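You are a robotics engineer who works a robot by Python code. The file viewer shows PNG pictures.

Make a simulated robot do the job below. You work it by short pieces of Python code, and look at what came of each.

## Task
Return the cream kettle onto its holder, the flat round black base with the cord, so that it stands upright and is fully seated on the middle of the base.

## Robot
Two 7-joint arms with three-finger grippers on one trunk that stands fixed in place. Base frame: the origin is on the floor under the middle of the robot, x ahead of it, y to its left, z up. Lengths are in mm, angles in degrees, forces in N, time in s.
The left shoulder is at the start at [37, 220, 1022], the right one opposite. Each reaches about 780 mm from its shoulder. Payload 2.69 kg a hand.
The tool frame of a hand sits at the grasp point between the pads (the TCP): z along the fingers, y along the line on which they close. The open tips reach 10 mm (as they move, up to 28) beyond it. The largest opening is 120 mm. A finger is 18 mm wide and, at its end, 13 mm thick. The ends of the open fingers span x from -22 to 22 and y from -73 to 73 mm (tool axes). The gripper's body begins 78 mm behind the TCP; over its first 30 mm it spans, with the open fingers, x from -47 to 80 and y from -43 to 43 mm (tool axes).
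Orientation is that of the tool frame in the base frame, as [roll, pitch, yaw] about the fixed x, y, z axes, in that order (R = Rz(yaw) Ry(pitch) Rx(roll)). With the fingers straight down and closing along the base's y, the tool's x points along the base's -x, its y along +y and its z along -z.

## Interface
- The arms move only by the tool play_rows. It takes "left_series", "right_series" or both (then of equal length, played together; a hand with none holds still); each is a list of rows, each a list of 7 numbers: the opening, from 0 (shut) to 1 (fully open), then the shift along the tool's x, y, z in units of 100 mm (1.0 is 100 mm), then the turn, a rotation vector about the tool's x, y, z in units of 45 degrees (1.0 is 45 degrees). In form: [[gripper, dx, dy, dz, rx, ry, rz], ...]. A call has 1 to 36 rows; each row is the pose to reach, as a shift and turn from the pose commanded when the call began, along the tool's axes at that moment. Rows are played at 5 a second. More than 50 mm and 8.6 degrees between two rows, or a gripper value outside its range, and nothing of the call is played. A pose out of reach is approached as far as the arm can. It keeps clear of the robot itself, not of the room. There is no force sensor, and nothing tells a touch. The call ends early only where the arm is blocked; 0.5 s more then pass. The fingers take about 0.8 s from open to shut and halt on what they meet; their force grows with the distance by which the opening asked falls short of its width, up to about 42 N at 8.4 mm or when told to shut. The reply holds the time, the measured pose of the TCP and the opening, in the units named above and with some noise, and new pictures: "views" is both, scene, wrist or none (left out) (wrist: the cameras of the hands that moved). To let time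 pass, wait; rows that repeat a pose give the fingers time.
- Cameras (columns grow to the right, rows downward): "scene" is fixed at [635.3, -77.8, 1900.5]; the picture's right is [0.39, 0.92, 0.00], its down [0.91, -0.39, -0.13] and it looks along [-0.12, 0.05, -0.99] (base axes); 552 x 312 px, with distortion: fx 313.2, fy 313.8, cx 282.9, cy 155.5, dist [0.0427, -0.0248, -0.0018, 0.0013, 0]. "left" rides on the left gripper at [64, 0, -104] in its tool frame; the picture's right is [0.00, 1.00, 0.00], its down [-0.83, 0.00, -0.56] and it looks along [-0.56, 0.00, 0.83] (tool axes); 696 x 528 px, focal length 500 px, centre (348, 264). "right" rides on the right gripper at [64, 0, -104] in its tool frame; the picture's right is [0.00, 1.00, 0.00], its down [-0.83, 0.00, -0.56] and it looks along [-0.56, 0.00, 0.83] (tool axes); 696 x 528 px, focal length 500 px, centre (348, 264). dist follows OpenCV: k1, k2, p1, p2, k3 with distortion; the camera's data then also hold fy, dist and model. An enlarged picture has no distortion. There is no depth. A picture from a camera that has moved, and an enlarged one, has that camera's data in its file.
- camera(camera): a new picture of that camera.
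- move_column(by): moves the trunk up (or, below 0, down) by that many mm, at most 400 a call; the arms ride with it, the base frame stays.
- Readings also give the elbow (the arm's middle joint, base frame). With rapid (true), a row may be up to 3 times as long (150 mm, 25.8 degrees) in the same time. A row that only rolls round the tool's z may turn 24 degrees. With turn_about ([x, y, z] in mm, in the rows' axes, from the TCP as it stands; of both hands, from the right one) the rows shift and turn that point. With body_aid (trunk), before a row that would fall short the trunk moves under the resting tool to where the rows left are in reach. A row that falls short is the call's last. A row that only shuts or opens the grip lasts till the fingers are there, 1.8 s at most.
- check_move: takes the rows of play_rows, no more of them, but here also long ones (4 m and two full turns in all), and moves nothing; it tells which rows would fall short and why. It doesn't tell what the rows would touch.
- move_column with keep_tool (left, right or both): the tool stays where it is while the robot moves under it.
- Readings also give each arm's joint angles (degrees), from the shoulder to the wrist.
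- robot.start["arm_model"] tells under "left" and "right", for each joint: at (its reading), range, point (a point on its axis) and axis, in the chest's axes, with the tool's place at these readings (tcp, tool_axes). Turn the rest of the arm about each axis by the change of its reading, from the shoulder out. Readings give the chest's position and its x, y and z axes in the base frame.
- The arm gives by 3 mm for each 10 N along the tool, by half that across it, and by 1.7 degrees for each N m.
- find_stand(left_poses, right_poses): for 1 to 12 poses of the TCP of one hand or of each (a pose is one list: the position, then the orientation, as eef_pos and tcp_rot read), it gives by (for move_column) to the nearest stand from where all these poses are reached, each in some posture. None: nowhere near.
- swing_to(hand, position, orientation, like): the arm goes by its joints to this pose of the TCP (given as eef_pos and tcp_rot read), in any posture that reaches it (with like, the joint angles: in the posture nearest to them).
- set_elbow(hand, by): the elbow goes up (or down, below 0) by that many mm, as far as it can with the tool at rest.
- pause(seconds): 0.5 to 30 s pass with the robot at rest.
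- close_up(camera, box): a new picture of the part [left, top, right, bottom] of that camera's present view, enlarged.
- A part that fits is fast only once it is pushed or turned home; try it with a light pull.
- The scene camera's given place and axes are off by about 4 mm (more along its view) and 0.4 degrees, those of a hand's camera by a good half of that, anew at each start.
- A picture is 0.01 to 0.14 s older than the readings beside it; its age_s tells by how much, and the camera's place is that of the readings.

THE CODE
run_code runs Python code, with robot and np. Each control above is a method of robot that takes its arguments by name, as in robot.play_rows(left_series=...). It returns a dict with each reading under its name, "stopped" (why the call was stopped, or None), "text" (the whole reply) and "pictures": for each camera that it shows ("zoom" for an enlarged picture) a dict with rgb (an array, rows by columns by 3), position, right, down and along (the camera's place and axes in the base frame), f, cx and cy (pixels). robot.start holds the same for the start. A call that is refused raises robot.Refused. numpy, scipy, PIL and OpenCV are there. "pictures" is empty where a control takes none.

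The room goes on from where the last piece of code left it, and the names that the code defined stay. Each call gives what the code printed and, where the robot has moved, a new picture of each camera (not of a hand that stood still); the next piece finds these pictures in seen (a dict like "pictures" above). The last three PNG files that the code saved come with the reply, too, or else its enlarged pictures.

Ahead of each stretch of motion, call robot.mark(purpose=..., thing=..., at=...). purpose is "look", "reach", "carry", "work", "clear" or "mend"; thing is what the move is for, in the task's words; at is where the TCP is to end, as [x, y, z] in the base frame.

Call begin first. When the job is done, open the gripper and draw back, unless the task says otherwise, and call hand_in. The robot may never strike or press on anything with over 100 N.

Request:
begin()

```text
The code runs in /workdir/runs/start0.
t: 0.0
left_eef_pos: [382.2, 142.8, 1125.6]
left_tcp_rot: [180.0, 0.1, 180.0]
left_opening: 120.1
left_joint angles: [169.6, 23.0, 61.7, 75.5, -38.7, -104.7, 45.3]
left_elbow: [190.0, 310.6, 1255.0]
right_eef_pos: [319.0, -128.9, 1168.2]
right_tcp_rot: [180.0, -0.1, -180.0]
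right_opening: 120.0
right_joint angles: [169.6, 25.2, 78.0, 78.0, -38.7, -114.3, 58.5]
right_elbow: [179.9, -319.2, 1257.7]
trunk travel left (down, up): [-387.0, 50.0]
chest position: [17.7, -0.3, 1028.3]
chest axes: [[0.9403, -0.0002, -0.3403], [0.0002, 1.0, 0.0], [0.3403, -0.0001, 0.9403]]
at 0 s; pictures: scene, right, left
```

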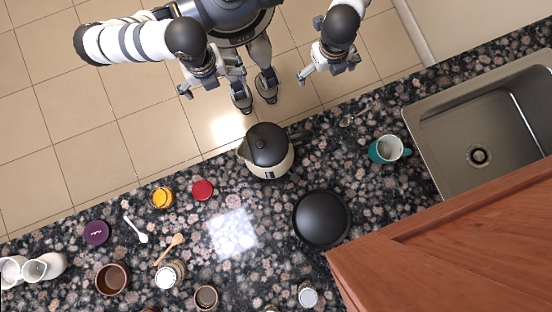

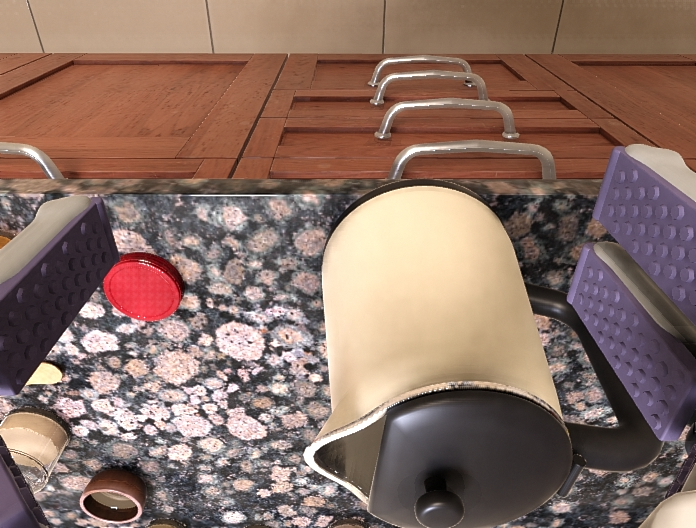

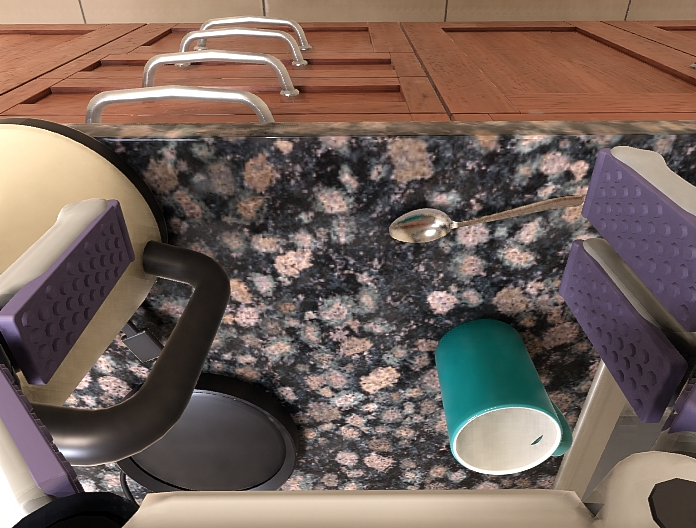

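```python
import json
print(robot.start.keys())
for k,v in robot.start['pictures'].items():
    print(k,{a:(b if a!='rgb' else b.shape) for a,b in v.items()})
print(json.dumps(robot.start['arm_model'],default=str))
z1=robot.close_up(camera='scene',box=[220,105,370,255])
print(z1['text'])
z2=robot.close_up(camera='scene',box=[230,110,320,200])
z3=robot.close_up(camera='scene',box=[275,170,365,260])
```

```text
dict_keys(['stopped', 'text', 't', 'left_eef_pos', 'left_tcp_rot', 'left_opening', 'left_joint angles', 'left_elbow', 'right_eef_pos', 'right_tcp_rot', 'right_opening', 'right_joint angles', 'right_elbow', 'trunk travel left (down, up)', 'chest position', 'chest axes', 'pictures', 'arm_model'])
scene {'position': array([ 635.3,  -77.8, 1900.5]), 'right': array([0.3882, 0.9216, 0.    ]), 'down': array([ 0.9143, -0.3851, -0.1257]), 'along': array([-0.1158,  0.0488, -0.9921]), 'f': 313.2, 'cx': 282.9, 'cy': 155.5, 'fy': 313.8, 'dist': array([ 0.0427, -0.0248, -0.0018,  0.0013,  0.    ]), 'model': 'radial', 'age_s': 0.093, 'rgb': (312, 552, 3)}
right {'position': array([ 255. , -126. , 1270.6]), 'right': array([-0.0047,  1.    ,  0.0015]), 'down': array([0.8312, 0.0031, 0.5559]), 'along': array([ 0.5559,  0.0039, -0.8312]), 'f': 500.0, 'cx': 348.0, 'cy': 264.0, 'age_s': 0.049, 'rgb': (528, 696, 3)}
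left {'position': array([ 314.5,  142.4, 1228.5]), 'right': array([ 3.4e-03,  1.0e+00, -7.0e-04]), 'down': array([ 0.8301, -0.0025,  0.5576]), 'along': array([ 0.5576, -0.0024, -0.8301]), 'f': 500.0, 'cx': 348.0, 'cy': 264.0, 'age_s': 0.051, 'rgb': (528, 696, 3)}
{"left": {"at": [169.6, 22.98, 61.66, 75.52, -38.67, -104.65, 45.31], "range": [[-66.0, 170.0], [-23.0, 147.0], [-147.0, 147.0], [2.0, 144.0], [-164.0, 164.0], [-115.0, 115.0], [-172.0, 172.0]], "point": [[20.0, 154.2, 0.0], [20.0, 220.2, 0.0], [34.5, 254.3, 79.1], [83.4, 310.9, 270.8], [131.8, 268.3, 334.3], [233.0, 142.7, 420.4], [251.8, 142.7, 368.7]], "axis": [[0.0, -1.0, 0.0], [-0.9836, 0.0, 0.1806], [-0.1662, -0.3903, -0.9055], [0.8322, 0.4371, -0.3412], [-0.5537, 0.687, -0.4706], [-0.6677, -0.704, -0.2421], [-0.3413, 0.0005, 0.9399]], "slides": [false, false, false, false, false, false, false], "tcp": [308.3, 142.6, 213.2], "tool_axes": [[-0.9399, -0.001, -0.3413], [-0.0007, 1.0, -0.0008], [0.3413, -0.0005, -0.9399]]}, "right": {"at": [169.6, 25.21, 77.99, 78.01, -38.71, -114.3, 58.52], "range": [[-66.0, 170.0], [-23.0, 147.0], [-147.0, 147.0], [2.0, 144.0], [-164.0, 164.0], [-115.0, 115.0], [-172.0, 172.0]], "point": [[20.0, -154.2, 0.0], [20.0, -220.2, 0.0], [34.3, -257.4, 77.7], [75.5, -319.2, 269.7], [104.8, -269.4, 339.3], [161.1, -127.3, 439.7], [179.8, -127.3, 388.0]], "axis": [[0.0, -1.0, 0.0], [0.9836, 0.0, -0.1806], [0.1634, -0.426, 0.8899], [-0.946, 0.1882, 0.2638], [0.3077, 0.7771, 0.549], [0.8018, -0.5224, 0.2901], [0.3403, 0.0001, -0.9403]], "slides": [false, false, false, false, false, false, false], "tcp": [236.1, -127.3, 232.4], "tool_axes": [[-0.9403, 0.0002, -0.3403], [0.0002, 1.0, 0.0002], [0.3403, 0.0001, -0.9403]]}}
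2.11 times; it has an f, cx and cy of its own
at 0 s; pictures: 002_zoom.png, 003_zoom.png, 004_zoom.png
```

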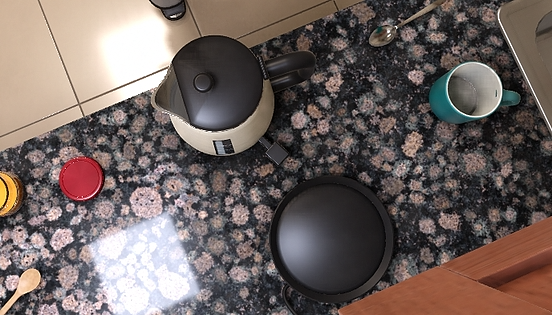

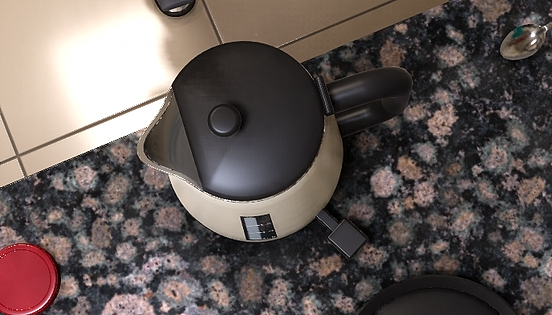

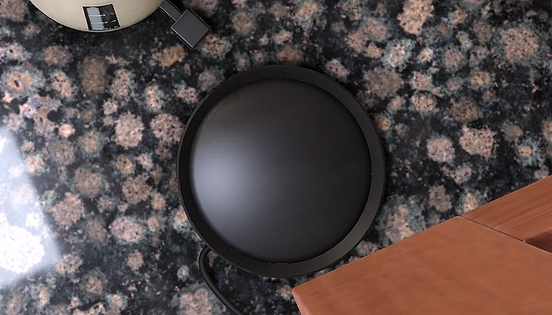

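```python
from PIL import Image
import cv2
S=robot.start['pictures']
for z in (z1,z2,z3):
    print({a:(b if a!='rgb' else b.shape) for a,b in z['pictures']['zoom'].items()})
zl1=robot.close_up(camera='left',box=[0,220,330,528])
zr1=robot.close_up(camera='right',box=[380,260,696,528])
zl2=robot.close_up(camera='left',box=[0,100,260,400])
```

```text
{'position': array([ 635.3,  -77.8, 1900.5]), 'right': array([0.3882, 0.9216, 0.    ]), 'down': array([ 0.9143, -0.3851, -0.1257]), 'along': array([-0.1158,  0.0488, -0.9921]), 'f': 659.3, 'cx': 250.7, 'cy': 105.8, 'age_s': 0.093, 'rgb': (315, 552, 3)}
{'position': array([ 635.3,  -77.8, 1900.5]), 'right': array([0.3882, 0.9216, 0.    ]), 'down': array([ 0.9143, -0.3851, -0.1257]), 'along': array([-0.1158,  0.0488, -0.9921]), 'f': 1097.4, 'cx': 303.5, 'cy': 158.8, 'age_s': 0.093, 'rgb': (315, 552, 3)}
{'position': array([ 635.3,  -77.8, 1900.5]), 'right': array([0.3882, 0.9216, 0.    ]), 'down': array([ 0.9143, -0.3851, -0.1257]), 'along': array([-0.1158,  0.0488, -0.9921]), 'f': 1099.3, 'cx': 146.2, 'cy': -50.8, 'age_s': 0.093, 'rgb': (315, 552, 3)}
at 0 s; pictures: 005_zoom.png, 006_zoom.png, 007_zoom.png
```

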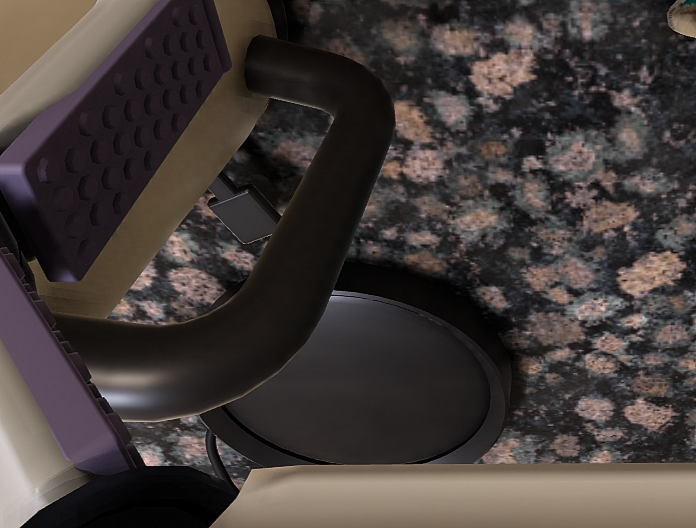

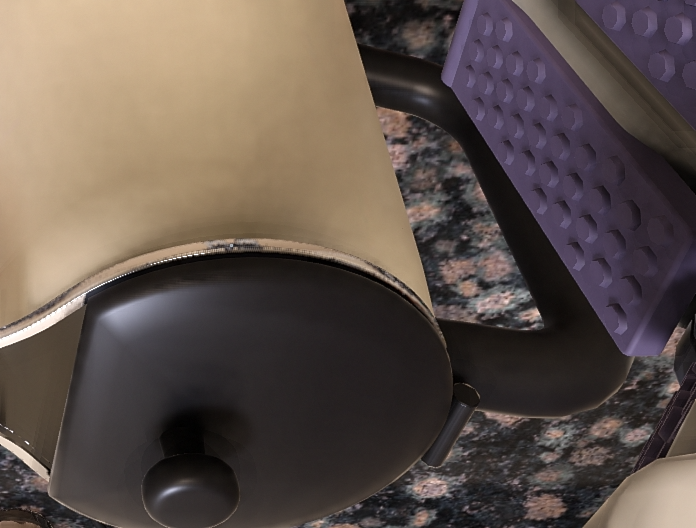

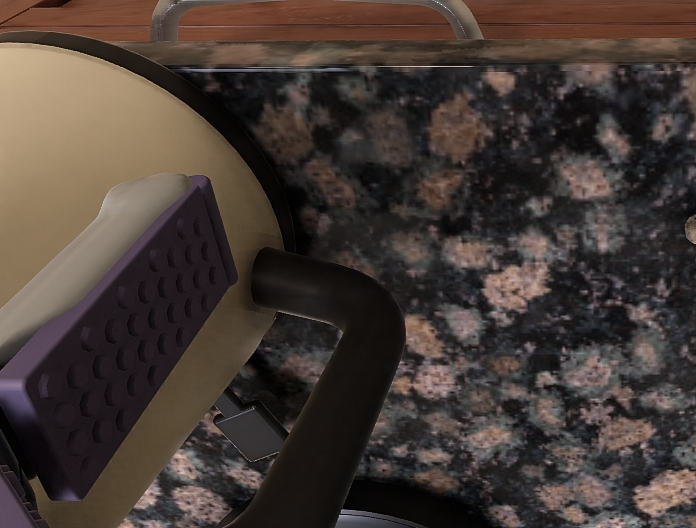

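```python
from scipy.spatial.transform import Rotation as Rot
def P(z): return z['pictures']['zoom']
def ray(c,u,v):
    if 'dist' in c and c.get('dist') is not None:
        K=np.array([[c['f'],0,c['cx']],[0,c['fy'],c['cy']],[0,0,1]])
        x,y=cv2.undistortPoints(np.array([[[u,v]]],float),K,np.array(c['dist']))[0,0]
    else:
        x=(u-c['cx'])/c['f']; y=(v-c['cy'])/c['f']
    d=np.array(c['along'])+x*np.array(c['right'])+y*np.array(c['down'])
    return np.array(c['position'],float),d/np.linalg.norm(d)
def proj(c,p):
    p=np.atleast_2d(p)-np.array(c['position'])
    q=np.stack([p@c['right'],p@c['down'],p@c['along']],1)
    if 'dist' in c and c.get('dist') is not None:
        K=np.array([[c['f'],0,c['cx']],[0,c['fy'],c['cy']],[0,0,1]])
        return cv2.projectPoints(q,np.zeros(3),np.zeros(3),K,np.array(c['dist']))[0][:,0]
    return np.stack([c['cx']+c['f']*q[:,0]/q[:,2],c['cy']+c['f']*q[:,1]/q[:,2]],1)
def tri(*obs):
    A=np.zeros((3,3));b=np.zeros(3);rs=[]
    for c,u,v in obs:
        o,d=ray(c,u,v);M=np.eye(3)-np.outer(d,d);A+=M;b+=M@o;rs.append((o,M))
    p=np.linalg.solve(A,b)
    return p.round(1),[round(float(np.linalg.norm(M@(p-o))),1) for o,M in rs]
def onz(c,u,v,z):
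    o,d=ray(c,u,v);return (o+d*(z-o[2])/d[2]).round(1)
print('knob',tri((P(z2),223,119),(P(zr1),190,492)))
print('spout',tri((P(z2),137,150),(S['right'],305,455)))
print('switch',tri((P(z2),346,238),(P(zl1),245,213)))
print('redlid',tri((P(z1),81,179),(S['right'],142,288)))
print('spoon',tri((P(z1),382,36),(S['left'],420,225)))
print('mug',tri((P(z1),474,90),(S['left'],506,440)))
print('hinge1',tri((P(z2),318,77),(P(zr1),467,393)))
print('hinge2',tri((P(z2),329,114),(P(zr1),432,458)))
print('lidcorner',tri((P(z2),172,88),(P(zr1),86,297)))
print('lidcorner2',tri((P(z2),203,191),(P(zr1),50,495)))
def big(c,name,s=2,gamma=0.6):
    im=(255*(c['rgb']/255.)**gamma).astype(np.uint8)
    Image.fromarray(im).resize((im.shape[1]*s,im.shape[0]*s),Image.LANCZOS).save(name)
big(P(z3),'a.png');big(P(zl1),'b.png');big(P(z2),'c.png')
```

```text
knob (array([ 496.8,  -80.3, 1130.8]), [1.3, 1.3])
spout (array([ 489.2, -148. , 1104.8]), [0.4, 0.4])
switch (array([599.8, -25. , 924. ]), [3.0, 3.0])
redlid (array([ 522.4, -306.8,  910.6]), [1.6, 1.6])
spoon (array([497.5, 197.2, 905.7]), [2.5, 2.5])
mug (array([629.7, 259.8, 994.1]), [1.6, 1.6])
hinge1 (array([ 490. ,   -3.3, 1106.9]), [2.3, 2.3])
hinge2 (array([ 518.7,   -6.4, 1108. ]), [2.5, 2.5])
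lidcorner (array([ 455.8, -106.6, 1102.9]), [1.1, 1.1])
lidcorner2 (array([ 536.2, -113.9, 1108.9]), [1.2, 1.2])
at 0 s; pictures: a.png, b.png, c.png
```

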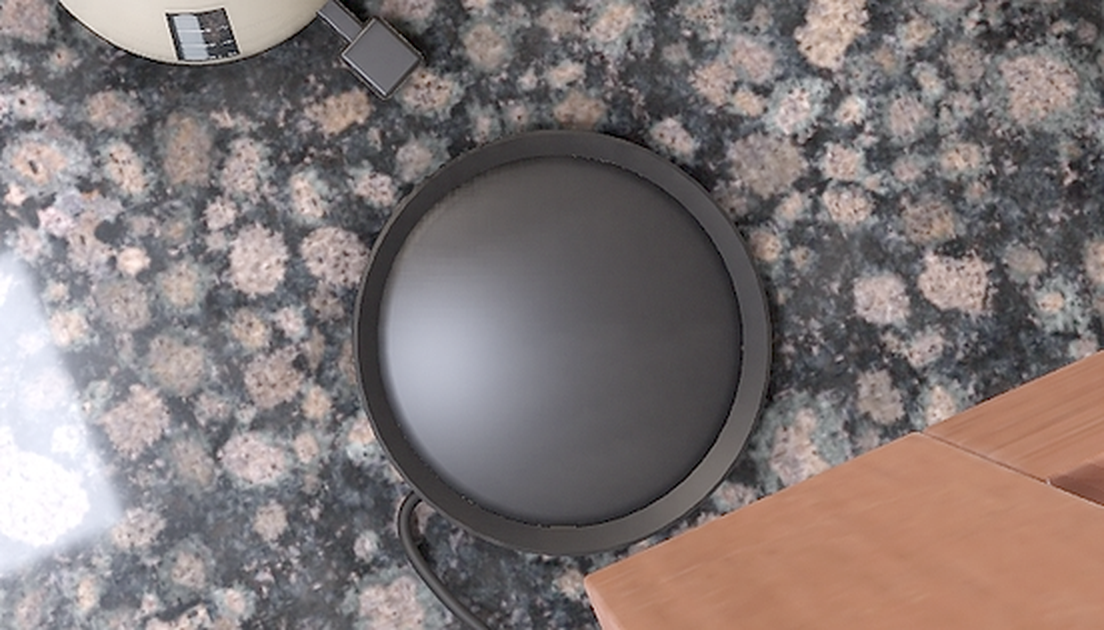

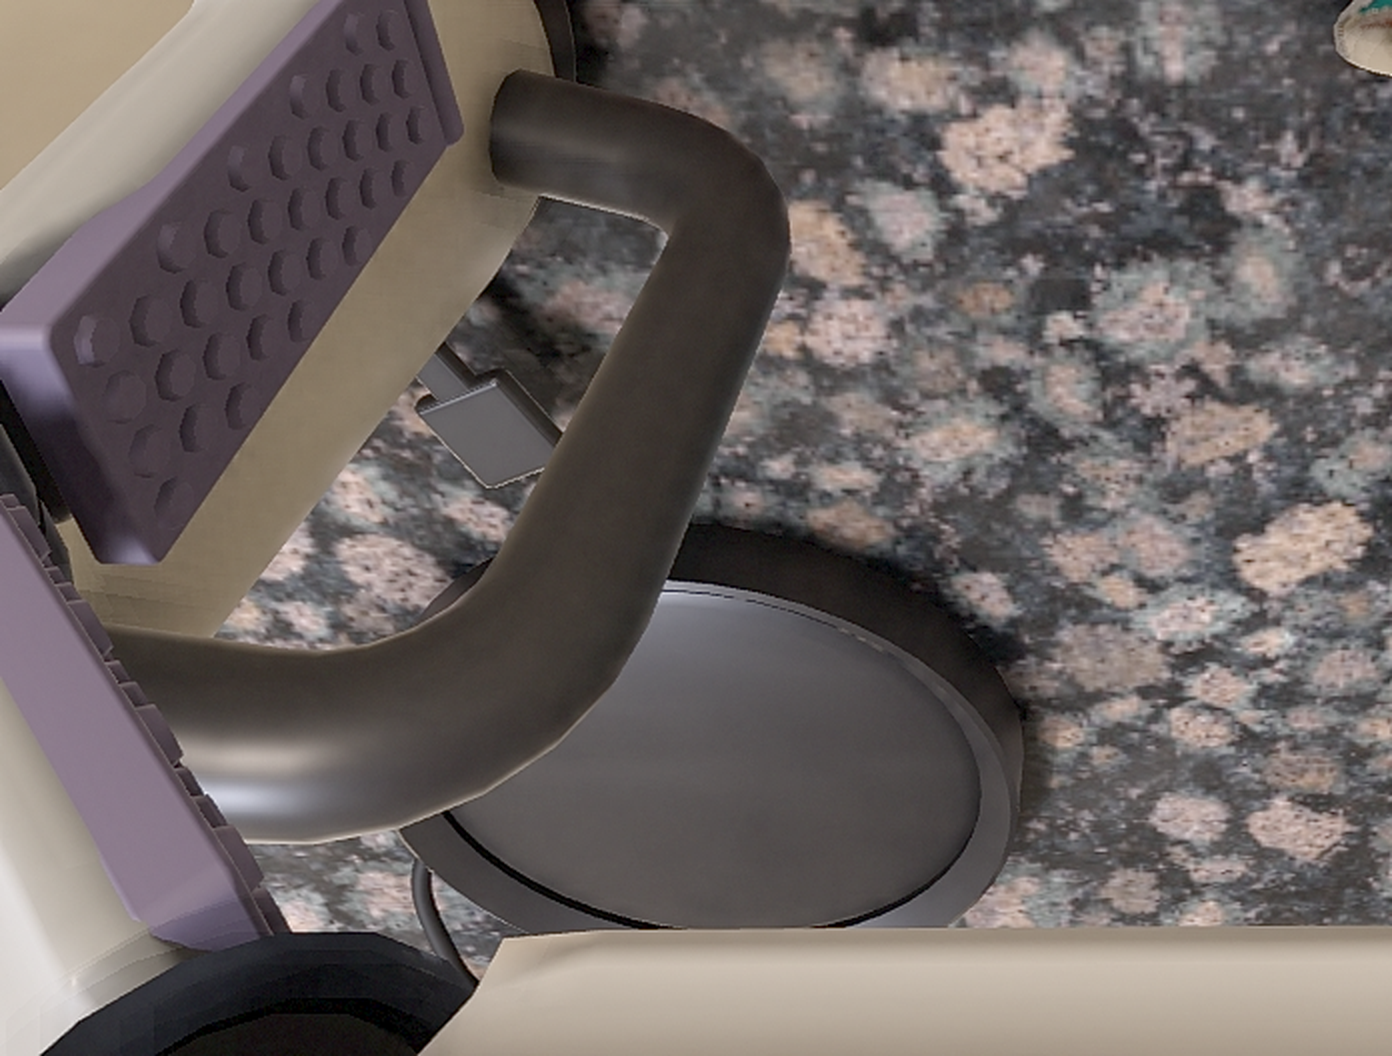

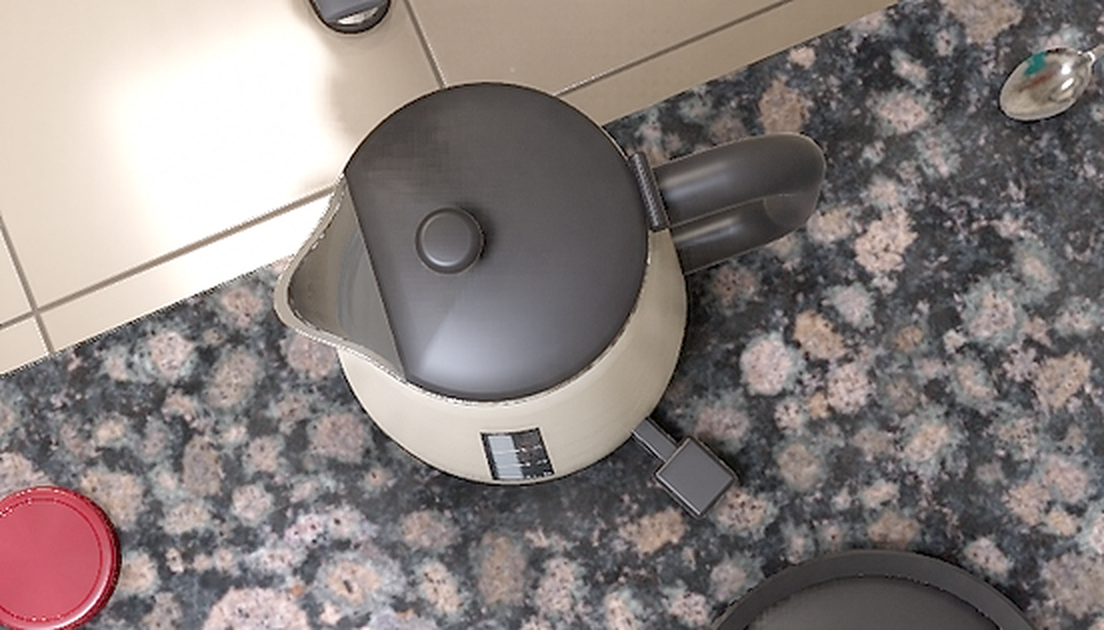

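```python
def ortho(c,z,x0=400,x1=860,y0=-320,y1=320,s=2):
    xs=np.arange(x0,x1,1/s);ys=np.arange(y0,y1,1/s)
    X,Y=np.meshgrid(xs,ys,indexing='ij')
    uv=proj(c,np.stack([X.ravel(),Y.ravel(),np.full(X.size,z)],1)).astype(np.float32).reshape(*X.shape,2)
    return cv2.remap(c['rgb'],uv[...,0],uv[...,1],cv2.INTER_CUBIC)
for n,c in (('a',P(z1)),('b',S['left']),('c',S['right'])):
    im=ortho(c,900)
    Image.fromarray((255*(im/255.)**.7).astype(np.uint8)).save(n+'.png')
```

```text
at 0 s; pictures: a.png, b.png, c.png
```

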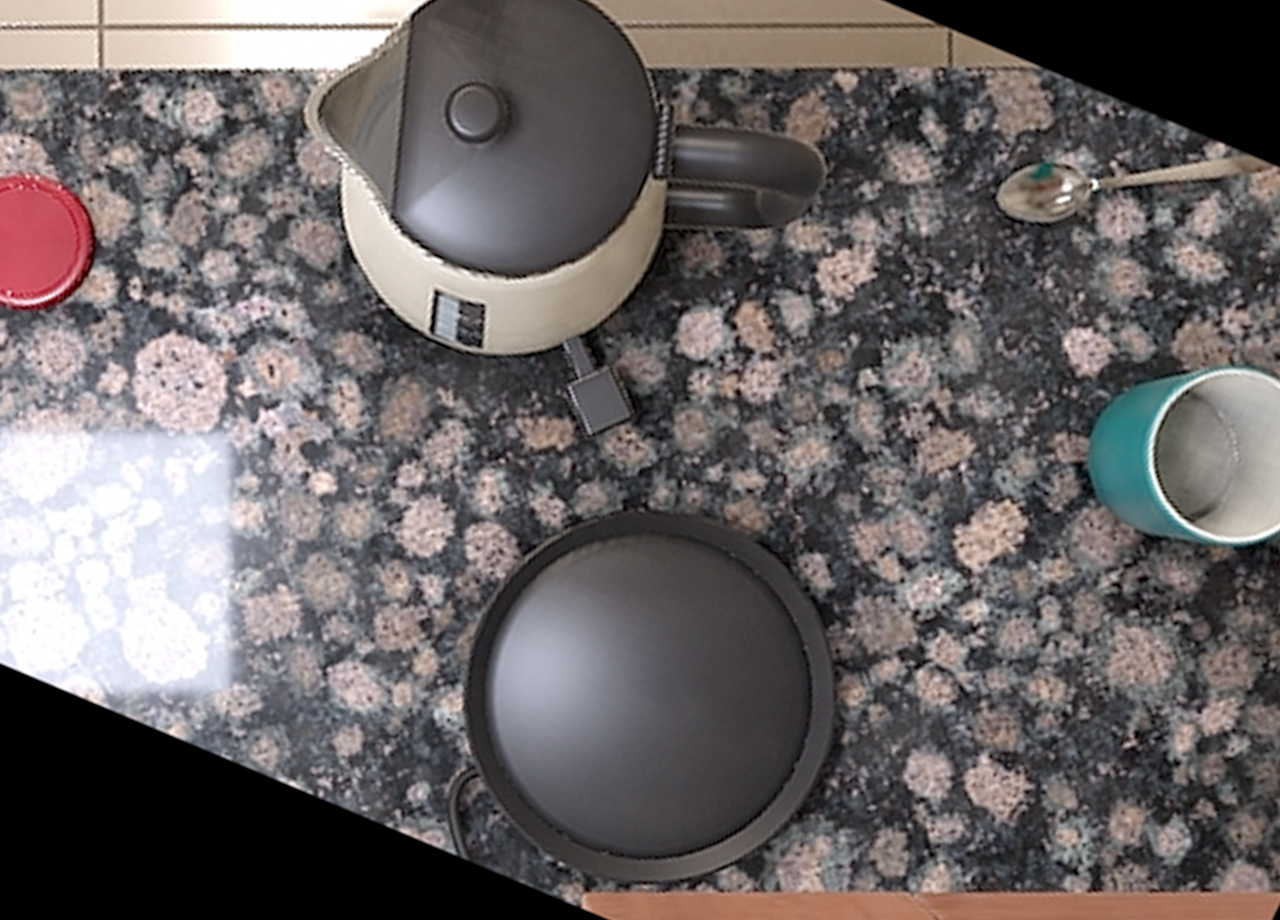

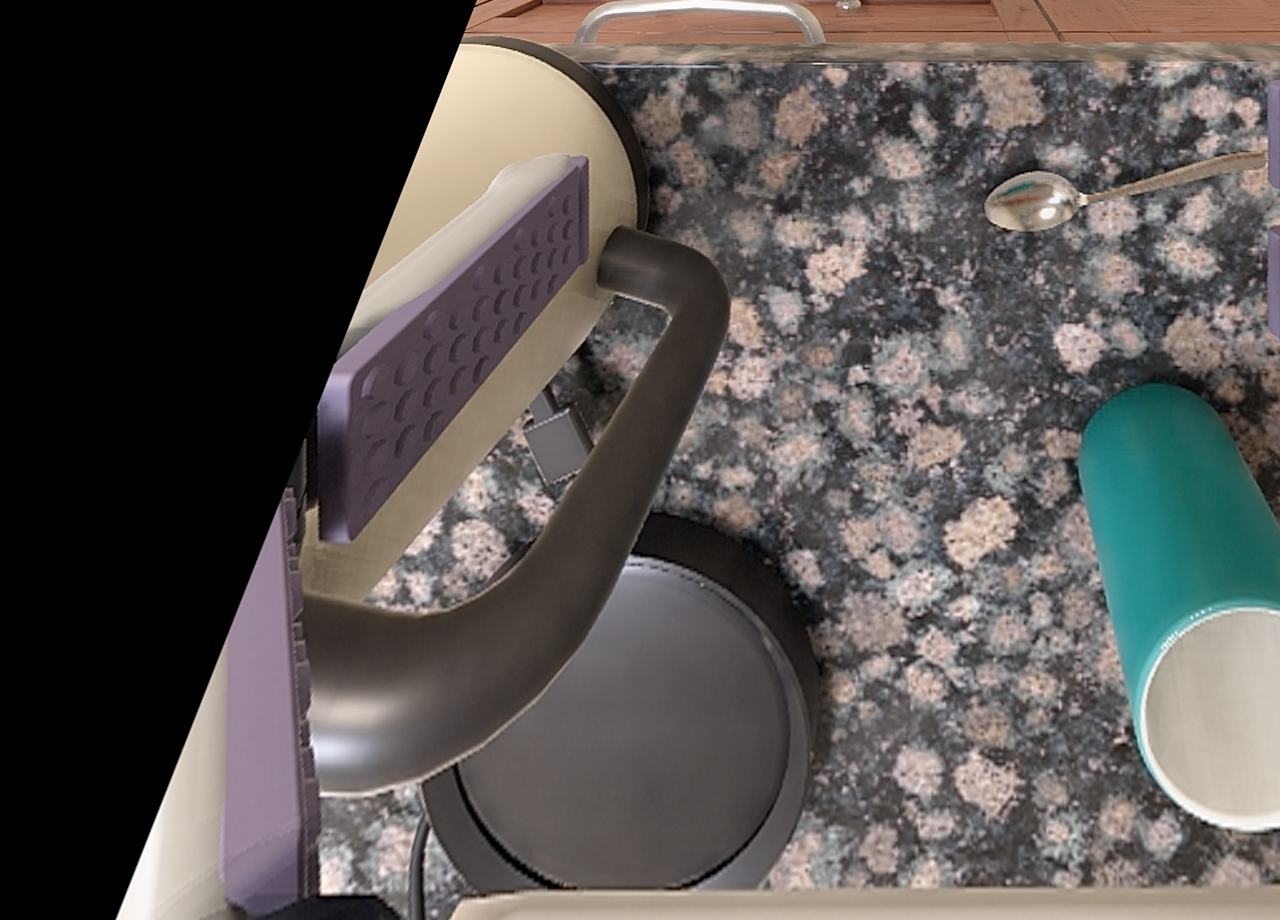

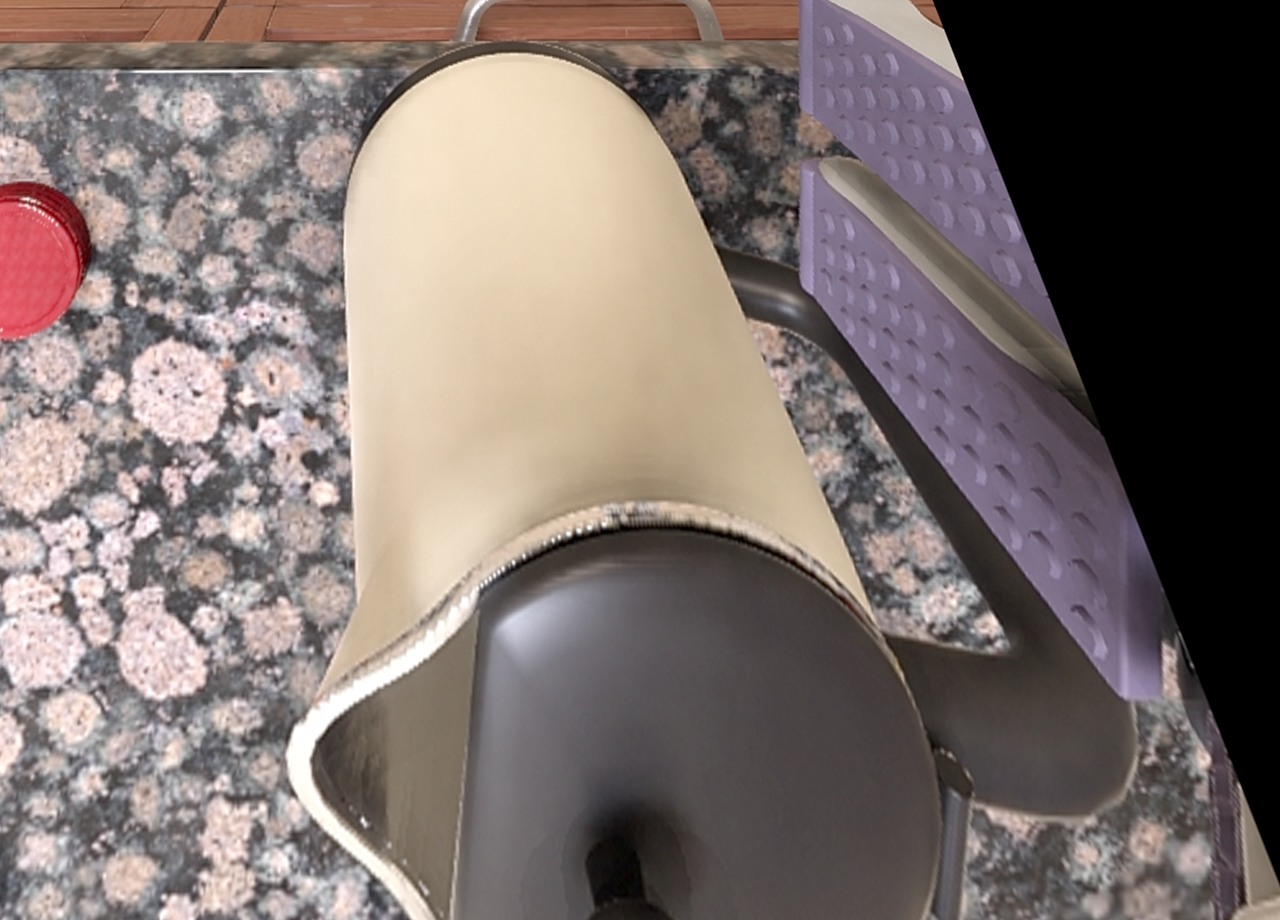

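```python
from scipy.optimize import least_squares
z4=robot.close_up(camera='scene',box=[150,110,330,270])
z5=robot.close_up(camera='scene',box=[290,90,420,230])
def gray(im):
    g=cv2.cvtColor(im,cv2.COLOR_RGB2GRAY).astype(np.float32)
    g=np.log(g+15)
    return cv2.GaussianBlur(g,(0,0),1.5)
def match(ca,cb,z=900,x0=440,x1=860,y0=-400,y1=320,s=2,w=28,r=22,step=30,thr=0.85):
    A=ortho(ca,z,x0,x1,y0,y1,s);B=ortho(cb,z,x0,x1,y0,y1,s)
    ga,gb=gray(A),gray(B);out=[]
    for i in range(w+r,A.shape[0]-w-r,step):
        for j in range(w+r,A.shape[1]-w-r,step):
            if (A[i-w:i+w,j-w:j+w].sum(2)==0).mean()>0.01 or (B[i-w:i+w,j-w:j+w].sum(2)==0).mean()>0.01: continue
            t=ga[i-w:i+w+1,j-w:j+w+1]
            if t.std()<0.12: continue
            m=cv2.matchTemplate(gb[i-w-r:i+w+r+1,j-w-r:j+w+r+1],t,cv2.TM_CCOEFF_NORMED)
            a,b=np.unravel_index(m.argmax(),m.shape)
            if m[a,b]<thr or a in(0,2*r) or b in (0,2*r): continue
            da=0.5*(m[a-1,b]-m[a+1,b])/(m[a-1,b]-2*m[a,b]+m[a+1,b]);db=0.5*(m[a,b-1]-m[a,b+1])/(m[a,b-1]-2*m[a,b]+m[a,b+1])
            pa=np.array([x0+i/s,y0+j/s,z]);pb=pa+np.array([(a+da-r)/s,(b+db-r)/s,0])
            out.append((proj(ca,pa)[0],proj(cb,pb)[0],pa,pb))
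    return out
M=[]
for na,ca,nb,cb in (('scene',P(z1),'left',S['left']),('scene',P(z1),'right',S['right']),('scene',P(z4),'right',S['right'])):
    m=match(ca,cb);d=np.array([q[3]-q[2] for q in m]);print(na,nb,len(m),np.median(d,0),d.std(0))
    M.append((na,ca,nb,cb,m))
def adj(c,p):
    # p: shift (base axes for the scene, camera axes for a hand) and turn in camera axes
    Rm=np.stack([c['right'],c['down'],c['along']],1)
    R2=Rm@Rot.from_rotvec(np.radians(p[3:6])).as_matrix()
    d=dict(c);d['position']=np.array(c['position'])+Rm@p[:3];d['right'],d['down'],d['along']=R2.T
    return d
def onzv(c,uv,z):
    x=(uv[:,0]-c['cx'])/c['f'];y=(uv[:,1]-c['cy'])/c['f']
    d=c['along'][None]+x[:,None]*c['right'][None]+y[:,None]*c['down'][None]
    return c['position']+d*((z-c['position'][2])/d[:,2])[:,None]
idx={'scene':0,'left':6,'right':12}
pts=[((P(z2),223,119),(P(zr1),190,492)),((P(z2),137,150),(S['right'],305,455)),((P(z2),172,88),(P(zr1),86,297)),((P(z2),203,191),(P(zr1),50,495))]
def res(p):
    r=[]
    for na,ca,nb,cb,m in M:
        a=onzv(adj(ca,p[idx[na]:idx[na]+6]),np.array([q[0] for q in m]),p[18]);b=onzv(adj(cb,p[idx[nb]:idx[nb]+6]),np.array([q[1] for q in m]),p[18])
        r.append(((a-b)[:,:2]/0.6).ravel())
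    pr=np.array([4,4,6,.4,.4,.4]+[2.3,2.3,3,.25,.25,.25]*2)
    r=np.concatenate(r); r=np.sign(r)*np.sqrt(2*np.log1p(r**2/2))
    return np.concatenate([r,p[:18]/pr])
sol=least_squares(res,np.r_[np.zeros(18),900]);p=sol.x;print(p.round(2));print(np.sqrt(np.diag(np.linalg.inv(sol.jac.T@sol.jac))).round(2), np.median(abs(sol.fun)))
CAL={k:p[i:i+6] for k,i in idx.items()};ZC=p[18]
```

```text
scene left 293 [-1.87591732 -4.84346919  0.        ] [1.11956744 1.03370929 0.        ]
scene right 175 [ 4.00374486 -0.67255656  0.        ] [2.93980412 4.28071584 0.        ]
scene right 184 [ 4.20305475 -1.06392262  0.        ] [3.03218754 2.93427135 0.        ]
[-4.5000e-01 -5.8400e+00  2.4200e+00 -6.0000e-02 -1.5000e-01  2.0000e-02
  4.0000e-01  1.1900e+00 -2.1000e+00 -2.0000e-01  1.6000e-01  7.0000e-02
 -1.0400e+00  4.2000e-01  3.7000e+00  1.0000e-01 -6.0000e-02  7.0000e-02
  9.0863e+02]
[2.15 2.49 4.6  0.1  0.09 0.15 1.8  1.61 2.03 0.03 0.09 0.13 1.74 1.64
 1.97 0.03 0.09 0.13 3.21] 0.07862149382577294
at 0 s; pictures: 008_zoom.png, 009_zoom.png
```

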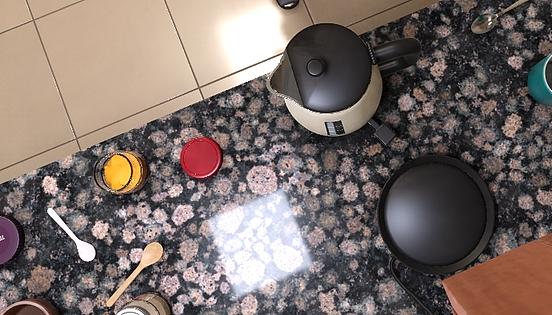

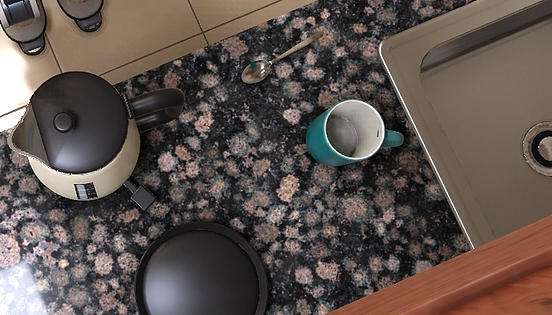

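```python
cs=lambda c: adj(c,CAL['scene']); cl=lambda c: adj(c,CAL['left']); cr=lambda c: adj(c,CAL['right'])
print('knob',tri((cs(P(z2)),224,120),(cr(P(zr1)),190,492)))
print('spout',tri((cs(P(z2)),137,150),(cr(S['right']),305,455)))
print('switch corner',tri((cs(P(z3)),384/2,98/2),(cl(P(zl1)),490/2,487/2)))
print('switch corner',tri((cs(P(z3)),341/2,54/2),(cl(P(zl1)),418/2,410/2)))
print('hinge1',tri((cs(P(z2)),318,77),(cr(P(zr1)),467,393)))
print('lidcorner',tri((cs(P(z2)),172,88),(cr(P(zr1)),86,297)))
print('lidcorner2',tri((cs(P(z2)),203,191),(cr(P(zr1)),50,495)))
def circfit(obs,x0,fixz=None):
    def r(p):
        z=p[3] if fixz is None else fixz
        return np.concatenate([np.linalg.norm(onzv(c,np.array(uv,float),z)[:,:2]-p[:2],axis=1)-p[2] for c,uv in obs])
    s=least_squares(r,x0);return s.x.round(1),np.abs(s.fun).max().round(1)
h=lambda a:(np.array(a,float)+.5)/2-.5
print('base floor',circfit([(cs(P(z3)),h([(560,155),(742,350),(560,526),(380,340),(690,210),(680,480),(440,475),(440,203)])),(cl(P(zl1)),h([(980,790),(950,858),(860,916),(620,918),(520,880),(450,820)]))],[740,0,80,930]))
print('base outer top',circfit([(cs(P(z3)),h([(773,340),(565,555),(720,480),(430,505)])),(cl(P(zl1)),h([(670,580),(780,596),(880,640),(960,700),(1003,770),(990,880),(440,880)]))],[740,0,90,930]))
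print('lid',circfit([(cs(P(z2)),h([(490,83),(400,112),(600,123),(646,240),(600,350),(490,398),(430,388)])),(cr(P(zr1)),[(150,270),(250,255),(350,272),(420,312),(452,370),(420,465),(320,517)])],[500,-70,60,1110]))
print('foot',circfit([(cr(S['right']),[(420,179),(380,186),(345,209),(460,186),(490,206)]),(cl(P(zl2)),[(30,31),(120,45),(200,88),(260,150),(293,220)])],[500,-70,80,908],fixz=ZC))
print('cream bottom',circfit([(cr(S['right']),[(420,186),(380,193),(345,219),(460,192),(490,211)]),(cl(P(zl2)),[(20,43),(120,65),(200,115),(255,175),(283,240)])],[500,-70,80,918]))
```

```text
knob (array([ 492.5,  -81.5, 1131.1]), [0.1, 0.1])
spout (array([ 483.9, -148.4, 1106.6]), [0.0, 0.0])
switch corner (array([613.7, -27.9, 932.4]), [0.4, 0.4])
switch corner (array([588.4, -38.2, 932.9]), [0.1, 0.1])
hinge1 (array([ 485.6,   -5.8, 1108. ]), [0.1, 0.1])
lidcorner (array([ 451. , -107.7, 1105.4]), [0.1, 0.1])
lidcorner2 (array([ 530.8, -114.9, 1109.8]), [0.3, 0.3])
base floor (array([738.7,   1.6,  78.9, 924.1]), np.float64(1.2))
base outer top (array([7.383e+02, 8.000e-01, 9.030e+01, 9.311e+02]), np.float64(1.9))
lid (array([ 493. ,  -68.2,   59.2, 1109.2]), np.float64(2.5))
foot (array([495. , -69.3,  78.3, 908. ]), np.float64(0.7))
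cream bottom (array([494.2, -69.2,  77.8, 923. ]), np.float64(1.1))
at 0 s; pictures: none, as the robot has not moved
```

```python
K0=np.array([494,-69,ZC]);phi=np.radians(84.3);hd=np.array([np.cos(phi),np.sin(phi),0]);hn=np.array([np.sin(phi),-np.cos(phi),0])
def planeview(c,s=4):
    rs=np.arange(20,180,1/s);zs=np.arange(230,0,-1/s)
    Z,R_=np.meshgrid(zs,rs,indexing='ij')
    pts=K0+R_.ravel()[:,None]*hd+Z.ravel()[:,None]*np.array([0,0,1.])
    uv=proj(c,pts).astype(np.float32).reshape(*Z.shape,2)
    im=cv2.remap(c['rgb'],uv[...,0],uv[...,1],cv2.INTER_CUBIC)
    im=np.ascontiguousarray((255*(im/255.)**.6).astype(np.uint8))
    for r in range(20,180,20):
        cv2.line(im,(int((r-20)*s),0),(int((r-20)*s),im.shape[0]),(0,255,0),1);cv2.putText(im,str(r),(int((r-20)*s)+2,12),0,.45,(255,255,0))
    for z in range(0,230,20):
        cv2.line(im,(0,int((230-z)*s)),(im.shape[1],int((230-z)*s)),(0,255,0),1);cv2.putText(im,str(z),(2,int((230-z)*s)-2),0,.45,(255,255,0))
    return im
Image.fromarray(np.hstack([planeview(cl(S['left'])),planeview(cr(S['right']))])).save('a.png')
for z in (1300,1350,1400,1450): print(z,onz(cs(S['scene']),325,252,z),onz(cs(S['scene']),552,156,z),onz(cs(S['scene']),347,311,z))
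print('handle top edges',onz(cs(P(z2)),720/2,143/2,1092),onz(cs(P(z2)),735/2,200/2,1092),onz(cs(P(z2)),826/2,170/2,1075))
print('mug',tri((cs(P(z1)),474,90),(cl(S['left']),506,440)))
print('spoon',onz(cl(S['left']),390,230,912),onz(cl(S['left']),580,200,912))
z6=robot.close_up(camera='scene',box=[300,140,552,312])
```

```text
1300 [ 755.2  -46.1 1300. ] [ 757.9  418.1 1300. ] [ 863.8  -51.3 1300. ]
1350 [ 744.7  -48.6 1350. ] [ 747.2  376.8 1350. ] [ 844.2  -53.4 1350. ]
1400 [ 734.2  -51.1 1400. ] [ 736.5  335.6 1400. ] [ 824.6  -55.4 1400. ]
1450 [ 723.7  -53.6 1450. ] [ 725.8  294.3 1450. ] [ 805.1  -57.5 1450. ]
handle top edges [ 491.1   26.1 1092. ] [ 513.1   22.7 1092. ] [ 513.5   61.4 1075. ]
mug (array([ 623.8,  257. , 1002.2]), [0.1, 0.1])
spoon [500.1 174.  912. ] [476.  307.7 912. ]
at 0 s; pictures: a.png
```

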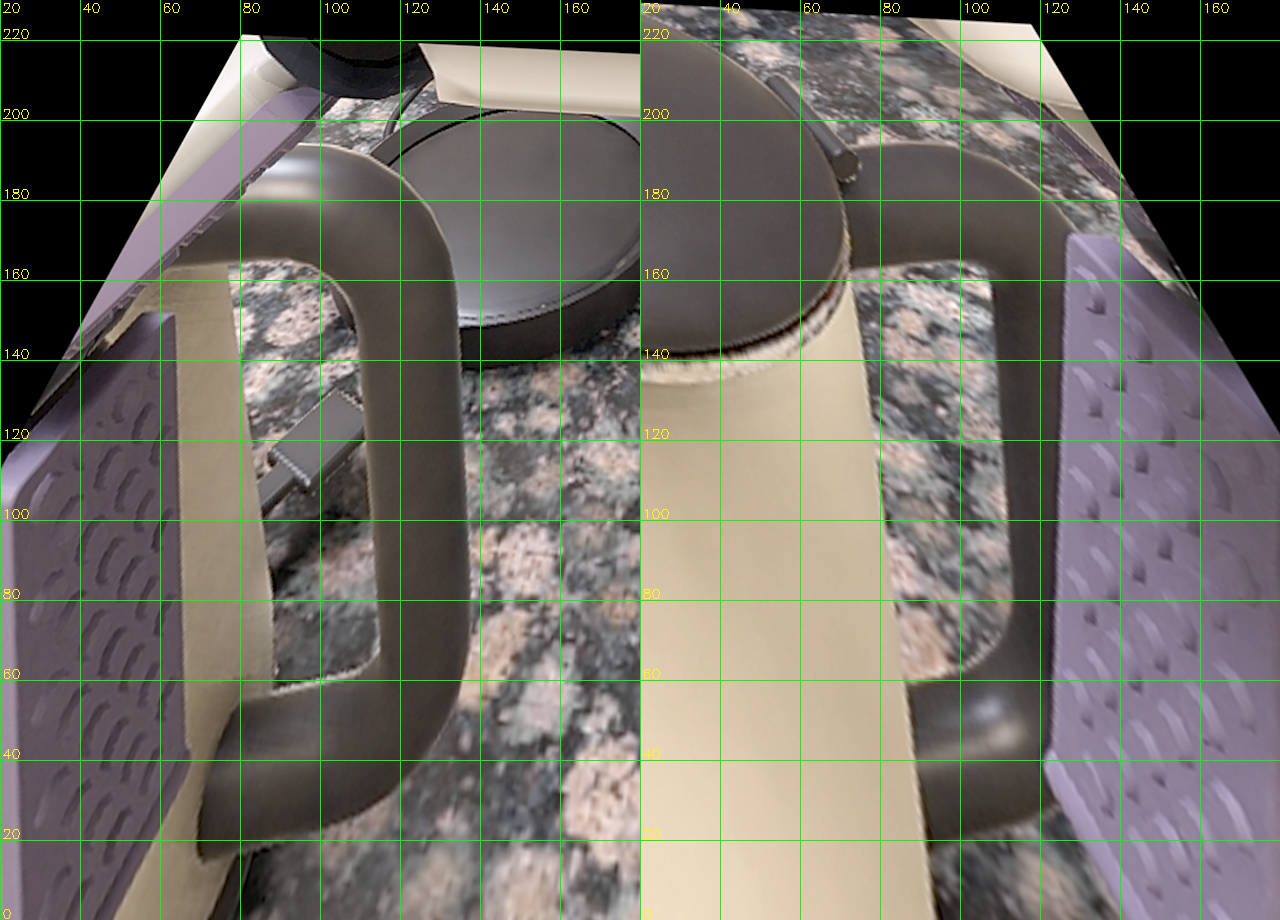

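```python
def Rof(rpy): return Rot.from_euler('xyz',rpy,degrees=True).as_matrix()
def rpyof(R): return Rot.from_matrix(R).as_euler('xyz',degrees=True)
def grasp_R(az,pitch,up=True):
    a,b=np.radians([az,pitch]);z=np.array([np.cos(a)*np.cos(b),np.sin(a)*np.cos(b),-np.sin(b)])
    y=np.array([np.sin(a),-np.cos(a),0])*(1 if up else -1)
    return np.stack([np.cross(y,z),y,z],1)
def row(p0,R0,p,R,g): return [float(g)]+list(R0.T@(np.array(p)-p0)/100)+list(np.degrees(Rot.from_matrix(R0.T@R).as_rotvec())/45)
p0=np.array(robot.start['left_eef_pos']);R0=Rof(robot.start['left_tcp_rot'])
G=K0+122.5*hd+[0,0,132]
B0=np.array([738.5,1.2,925]);G2=G+B0-K0
print(G,G2)
for up in (True,False):
  for pitch in (0,20,35):
    Rg=grasp_R(-5.7,pitch,up)
    rows=[row(p0,R0,q,Rg,.4) for q in (G-60*Rg[:,2],G,G+[0,0,50],G2+[0,0,30],G2)]
    try: print(up,pitch,robot.check_move(left_series=rows)['text'])
    except robot.Refused as e: print('ref',e)
# pad geometry
c=S['left'];tool=dict(position=np.array([64,0,-104.]),right=np.array([0,1.,0]),down=np.array([-.83,0,-.56]),along=np.array([-.56,0,.83]),f=500,cx=348,cy=264)
for u,v,y in ((118,201,-60),(134,258,-60),(45,382,-60),(16,316,-60),(600,150,60),(582,213,60),(578,240,60),(560,292,60),(640,420,60),(680,372,60)):
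    o,d=ray(tool,u,v);print((u,v),(o+d*(y-o[1])/d[1]).round(1))
z7=robot.close_up(camera='scene',box=[232,130,292,182])
z8=robot.close_up(camera='right',box=[295,400,425,520])
```

```text
[ 506.16666934   52.89430732 1040.63134924] [ 750.66666934  123.09430732 1057.        ]
True 0 left hand would fall short: row 1, 2, 3, 4, 5 (row 1: joint 7 at its end (1 is at the shoulder); short by 51.0 mm and 67.0 degrees; another posture of the arm reaches the last pose; with body_aid the robot looks for a place from which the rows are in reach)
True 20 left hand would fall short: row 1, 2, 3, 4, 5 (row 1: joint 1, 7 at its end (1 is at the shoulder); short by 47.0 mm and 64.0 degrees; another posture of the arm reaches the last pose; with body_aid the robot looks for a place from which the rows are in reach)
True 35 left hand would fall short: row 1, 2, 3, 4, 5 (row 1: joint 1, 7 at its end (1 is at the shoulder); short by 44.0 mm and 62.0 degrees; another posture of the arm reaches the last pose; with body_aid the robot looks for a place from which the rows are in reach)
False 0 left hand would fall short: row 4, 5 (row 4: joint 5 at its end (1 is at the shoulder); short by 68.0 mm and 0.0 degrees; another posture of the arm reaches the last pose; with body_aid the robot looks for a place from which the rows are in reach)
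False 20 every row is in reach
False 35 left hand would fall short: row 4 (row 4: the arm is stretched; short by 12.0 mm and 0.0 degrees; another posture of the arm reaches the last pose; with body_aid the robot looks for a place from which the rows are in reach)
(118, 201) [  4.6 -60.   13.5]
(134, 258) [-13.1 -60.   13.3]
(45, 382) [-10.8 -60.  -34.9]
(16, 316) [  5.6 -60.  -34.3]
(600, 150) [19.9 60.  10. ]
(582, 213) [ 3.1 60.   9.7]
(578, 240) [-3.8 60.   7.8]
(560, 292) [-21.8  60.    9. ]
(640, 420) [-20.1  60.  -36.7]
(680, 372) [ -2.8  60.  -39.9]
at 0 s; pictures: scene, 017_zoom.png, 018_zoom.png
```

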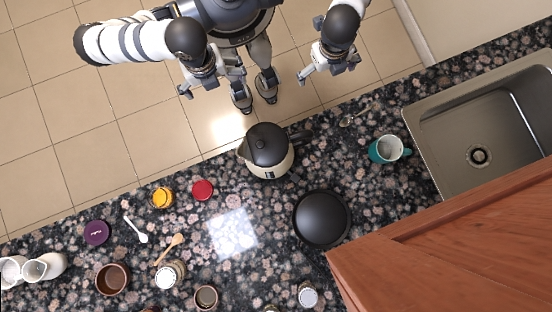

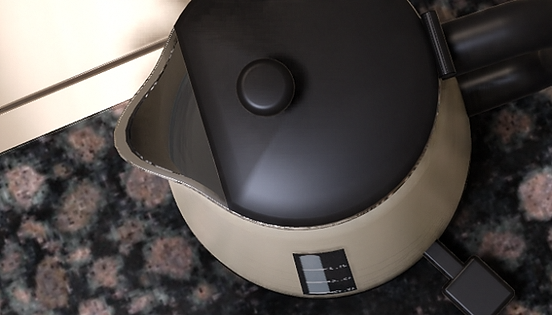

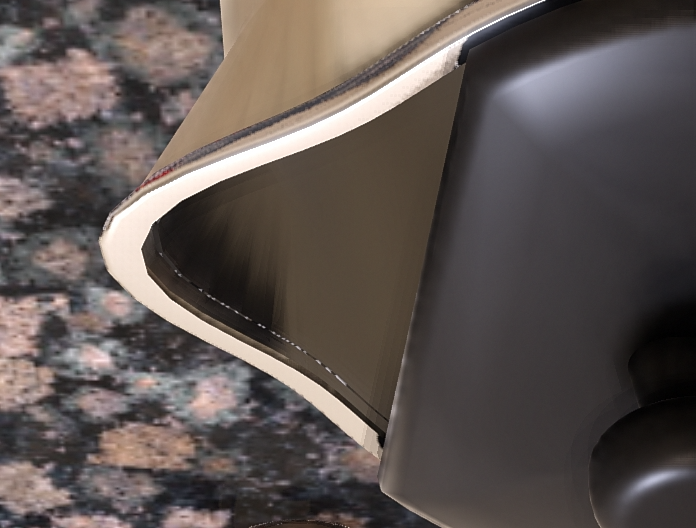

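```python
AM=robot.start['arm_model']['left']
CP=np.array(robot.start['chest position']);CA=np.array(robot.start['chest axes']).T
def fk(q,full=False):
    R=np.eye(3);t=np.zeros(3);pts=[]
    for i in range(7):
        a=np.array(AM['axis'][i]);pt=np.array(AM['point'][i]);pts.append(CP+CA@(R@pt+t))
        Ri=Rot.from_rotvec(a/np.linalg.norm(a)*np.radians(q[i]-AM['at'][i])).as_matrix()
        t=R@(pt-Ri@pt)+t;R=R@Ri
    p=CP+CA@(R@np.array(AM['tcp'])+t);Rt=CA@R@np.array(AM['tool_axes']).T
    return (p,Rt,np.array(pts)) if full else (p,Rt)
print(fk(AM['at'],True))
lo,hi=np.array(AM['range']).T
def ik(p,R,q0,w=0.002):
    def r(q):
        pp,RR=fk(q);return np.r_[pp-p,3*np.degrees(Rot.from_matrix(R.T@RR).as_rotvec()),w*(q-q0)]
    s=least_squares(r,np.clip(q0,lo+1,hi-1),bounds=(lo,hi));return s.x,np.linalg.norm(s.fun[:6])
rng=np.random.default_rng(0)
for up in (True,False):
    Rg=grasp_R(-5.7,20,up);sols=[]
    for k in range(30):
        q,e=ik(G,Rg,rng.uniform(lo,hi))
        if e<1: sols.append(q)
    sols.sort(key=lambda q:q[0])
    print('up',up)
    for q in sols: print(q.round(0),fk(q,True)[2][3].round(0))
```

```text
(array([ 380.17497,  142.21702, 1123.85747]), array([[-9.99932560e-01, -7.30450000e-04,  1.07632000e-03],
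       [-7.77890000e-04,  1.00000022e+00, -4.74270000e-04],
       [-1.07642000e-03, -5.14030000e-04, -9.99932360e-01]]), array([[  36.53684,  153.896  , 1021.494  ],
       [  36.55004,  219.896  , 1021.494  ],
       [  77.10894,  253.98519, 1090.93738],
       [ 188.33644,  310.55624, 1254.55222],
       [ 255.44749,  267.94021, 1297.79075],
       [ 379.88056,  142.31136, 1344.31222],
       [ 379.96469,  142.31277, 1289.30107]]))
up True
[ 76.  -0. 147. 123.  -3. 109.  29.] [292. 204. 880.]
[ 76.  -0. 147. 123.  -3. 109.  29.] [292. 204. 880.]
[ 76.  -0. 147. 123.  -3. 109.  29.] [292. 204. 880.]
[ 82.   8. 140. 123.   5. 109.  40.] [304. 242. 905.]
[ 86.  13. 136. 123.  11. 108.  47.] [309. 264. 925.]
[102.  24. 119. 123.  25. 102.  67.] [312. 315. 996.]
[108.  27. 113. 123.  29.  99.  73.] [ 309.  327. 1024.]
[ 121.   30.   99.  123. -144.  -92.  -97.] [ 297.  341. 1076.]
[ 121.   30.   99.  123. -144.  -92.  -96.] [ 297.  341. 1078.]
[132.  30.  88. 123.  41.  86.  92.] [ 283.  343. 1120.]
[ 136.   30.   83.  123. -138.  -83.  -85.] [ 276.  342. 1137.]
[149.  28.  70. 123.  46.  75. 103.] [ 253.  331. 1184.]
[153.  26.  66. 123.  47.  71. 107.] [ 244.  324. 1200.]
[ 166.   19.   52.  123. -131.  -60.  -63.] [ 210.  293. 1245.]
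[167.  18.  50. 123.  50.  59. 119.] [ 205.  287. 1251.]
[ 170.   15.   47.  123. -130.  -56.  -58.] [ 196.  277. 1260.]
[170.  15.  48. 123.  50.  56. 122.] [ 196.  277. 1260.]
up False
[ 110.   27.  111.  123. -150.  -98.   74.] [ 308.  330. 1030.]
[121.  30.  99. 123.  36.  92. -96.] [ 297.  341. 1078.]
[135.  30.  85. 123.  42.  84. -87.] [ 279.  343. 1130.]
[137.  30.  82. 123.  42.  82. -85.] [ 275.  342. 1140.]
[147.  28.  72. 123.  46.  76. -78.] [ 256.  333. 1178.]
[164.  20.  54. 123.  49.  62. -64.] [ 215.  298. 1240.]
[ 166.   19.   52.  123. -131.  -60.  118.] [ 208.  291. 1247.]
[170.  15.  47. 123.  50.  56. -58.] [ 196.  277. 1260.]
[170.  15.  47. 123.  50.  56. -58.] [ 196.  277. 1260.]
[170.  15.  47. 123.  50.  56. -58.] [ 196.  277. 1260.]
[170.  15.  47. 123.  50.  56. -58.] [ 196.  277. 1260.]
at 0 s; pictures: none, as the robot has not moved
```

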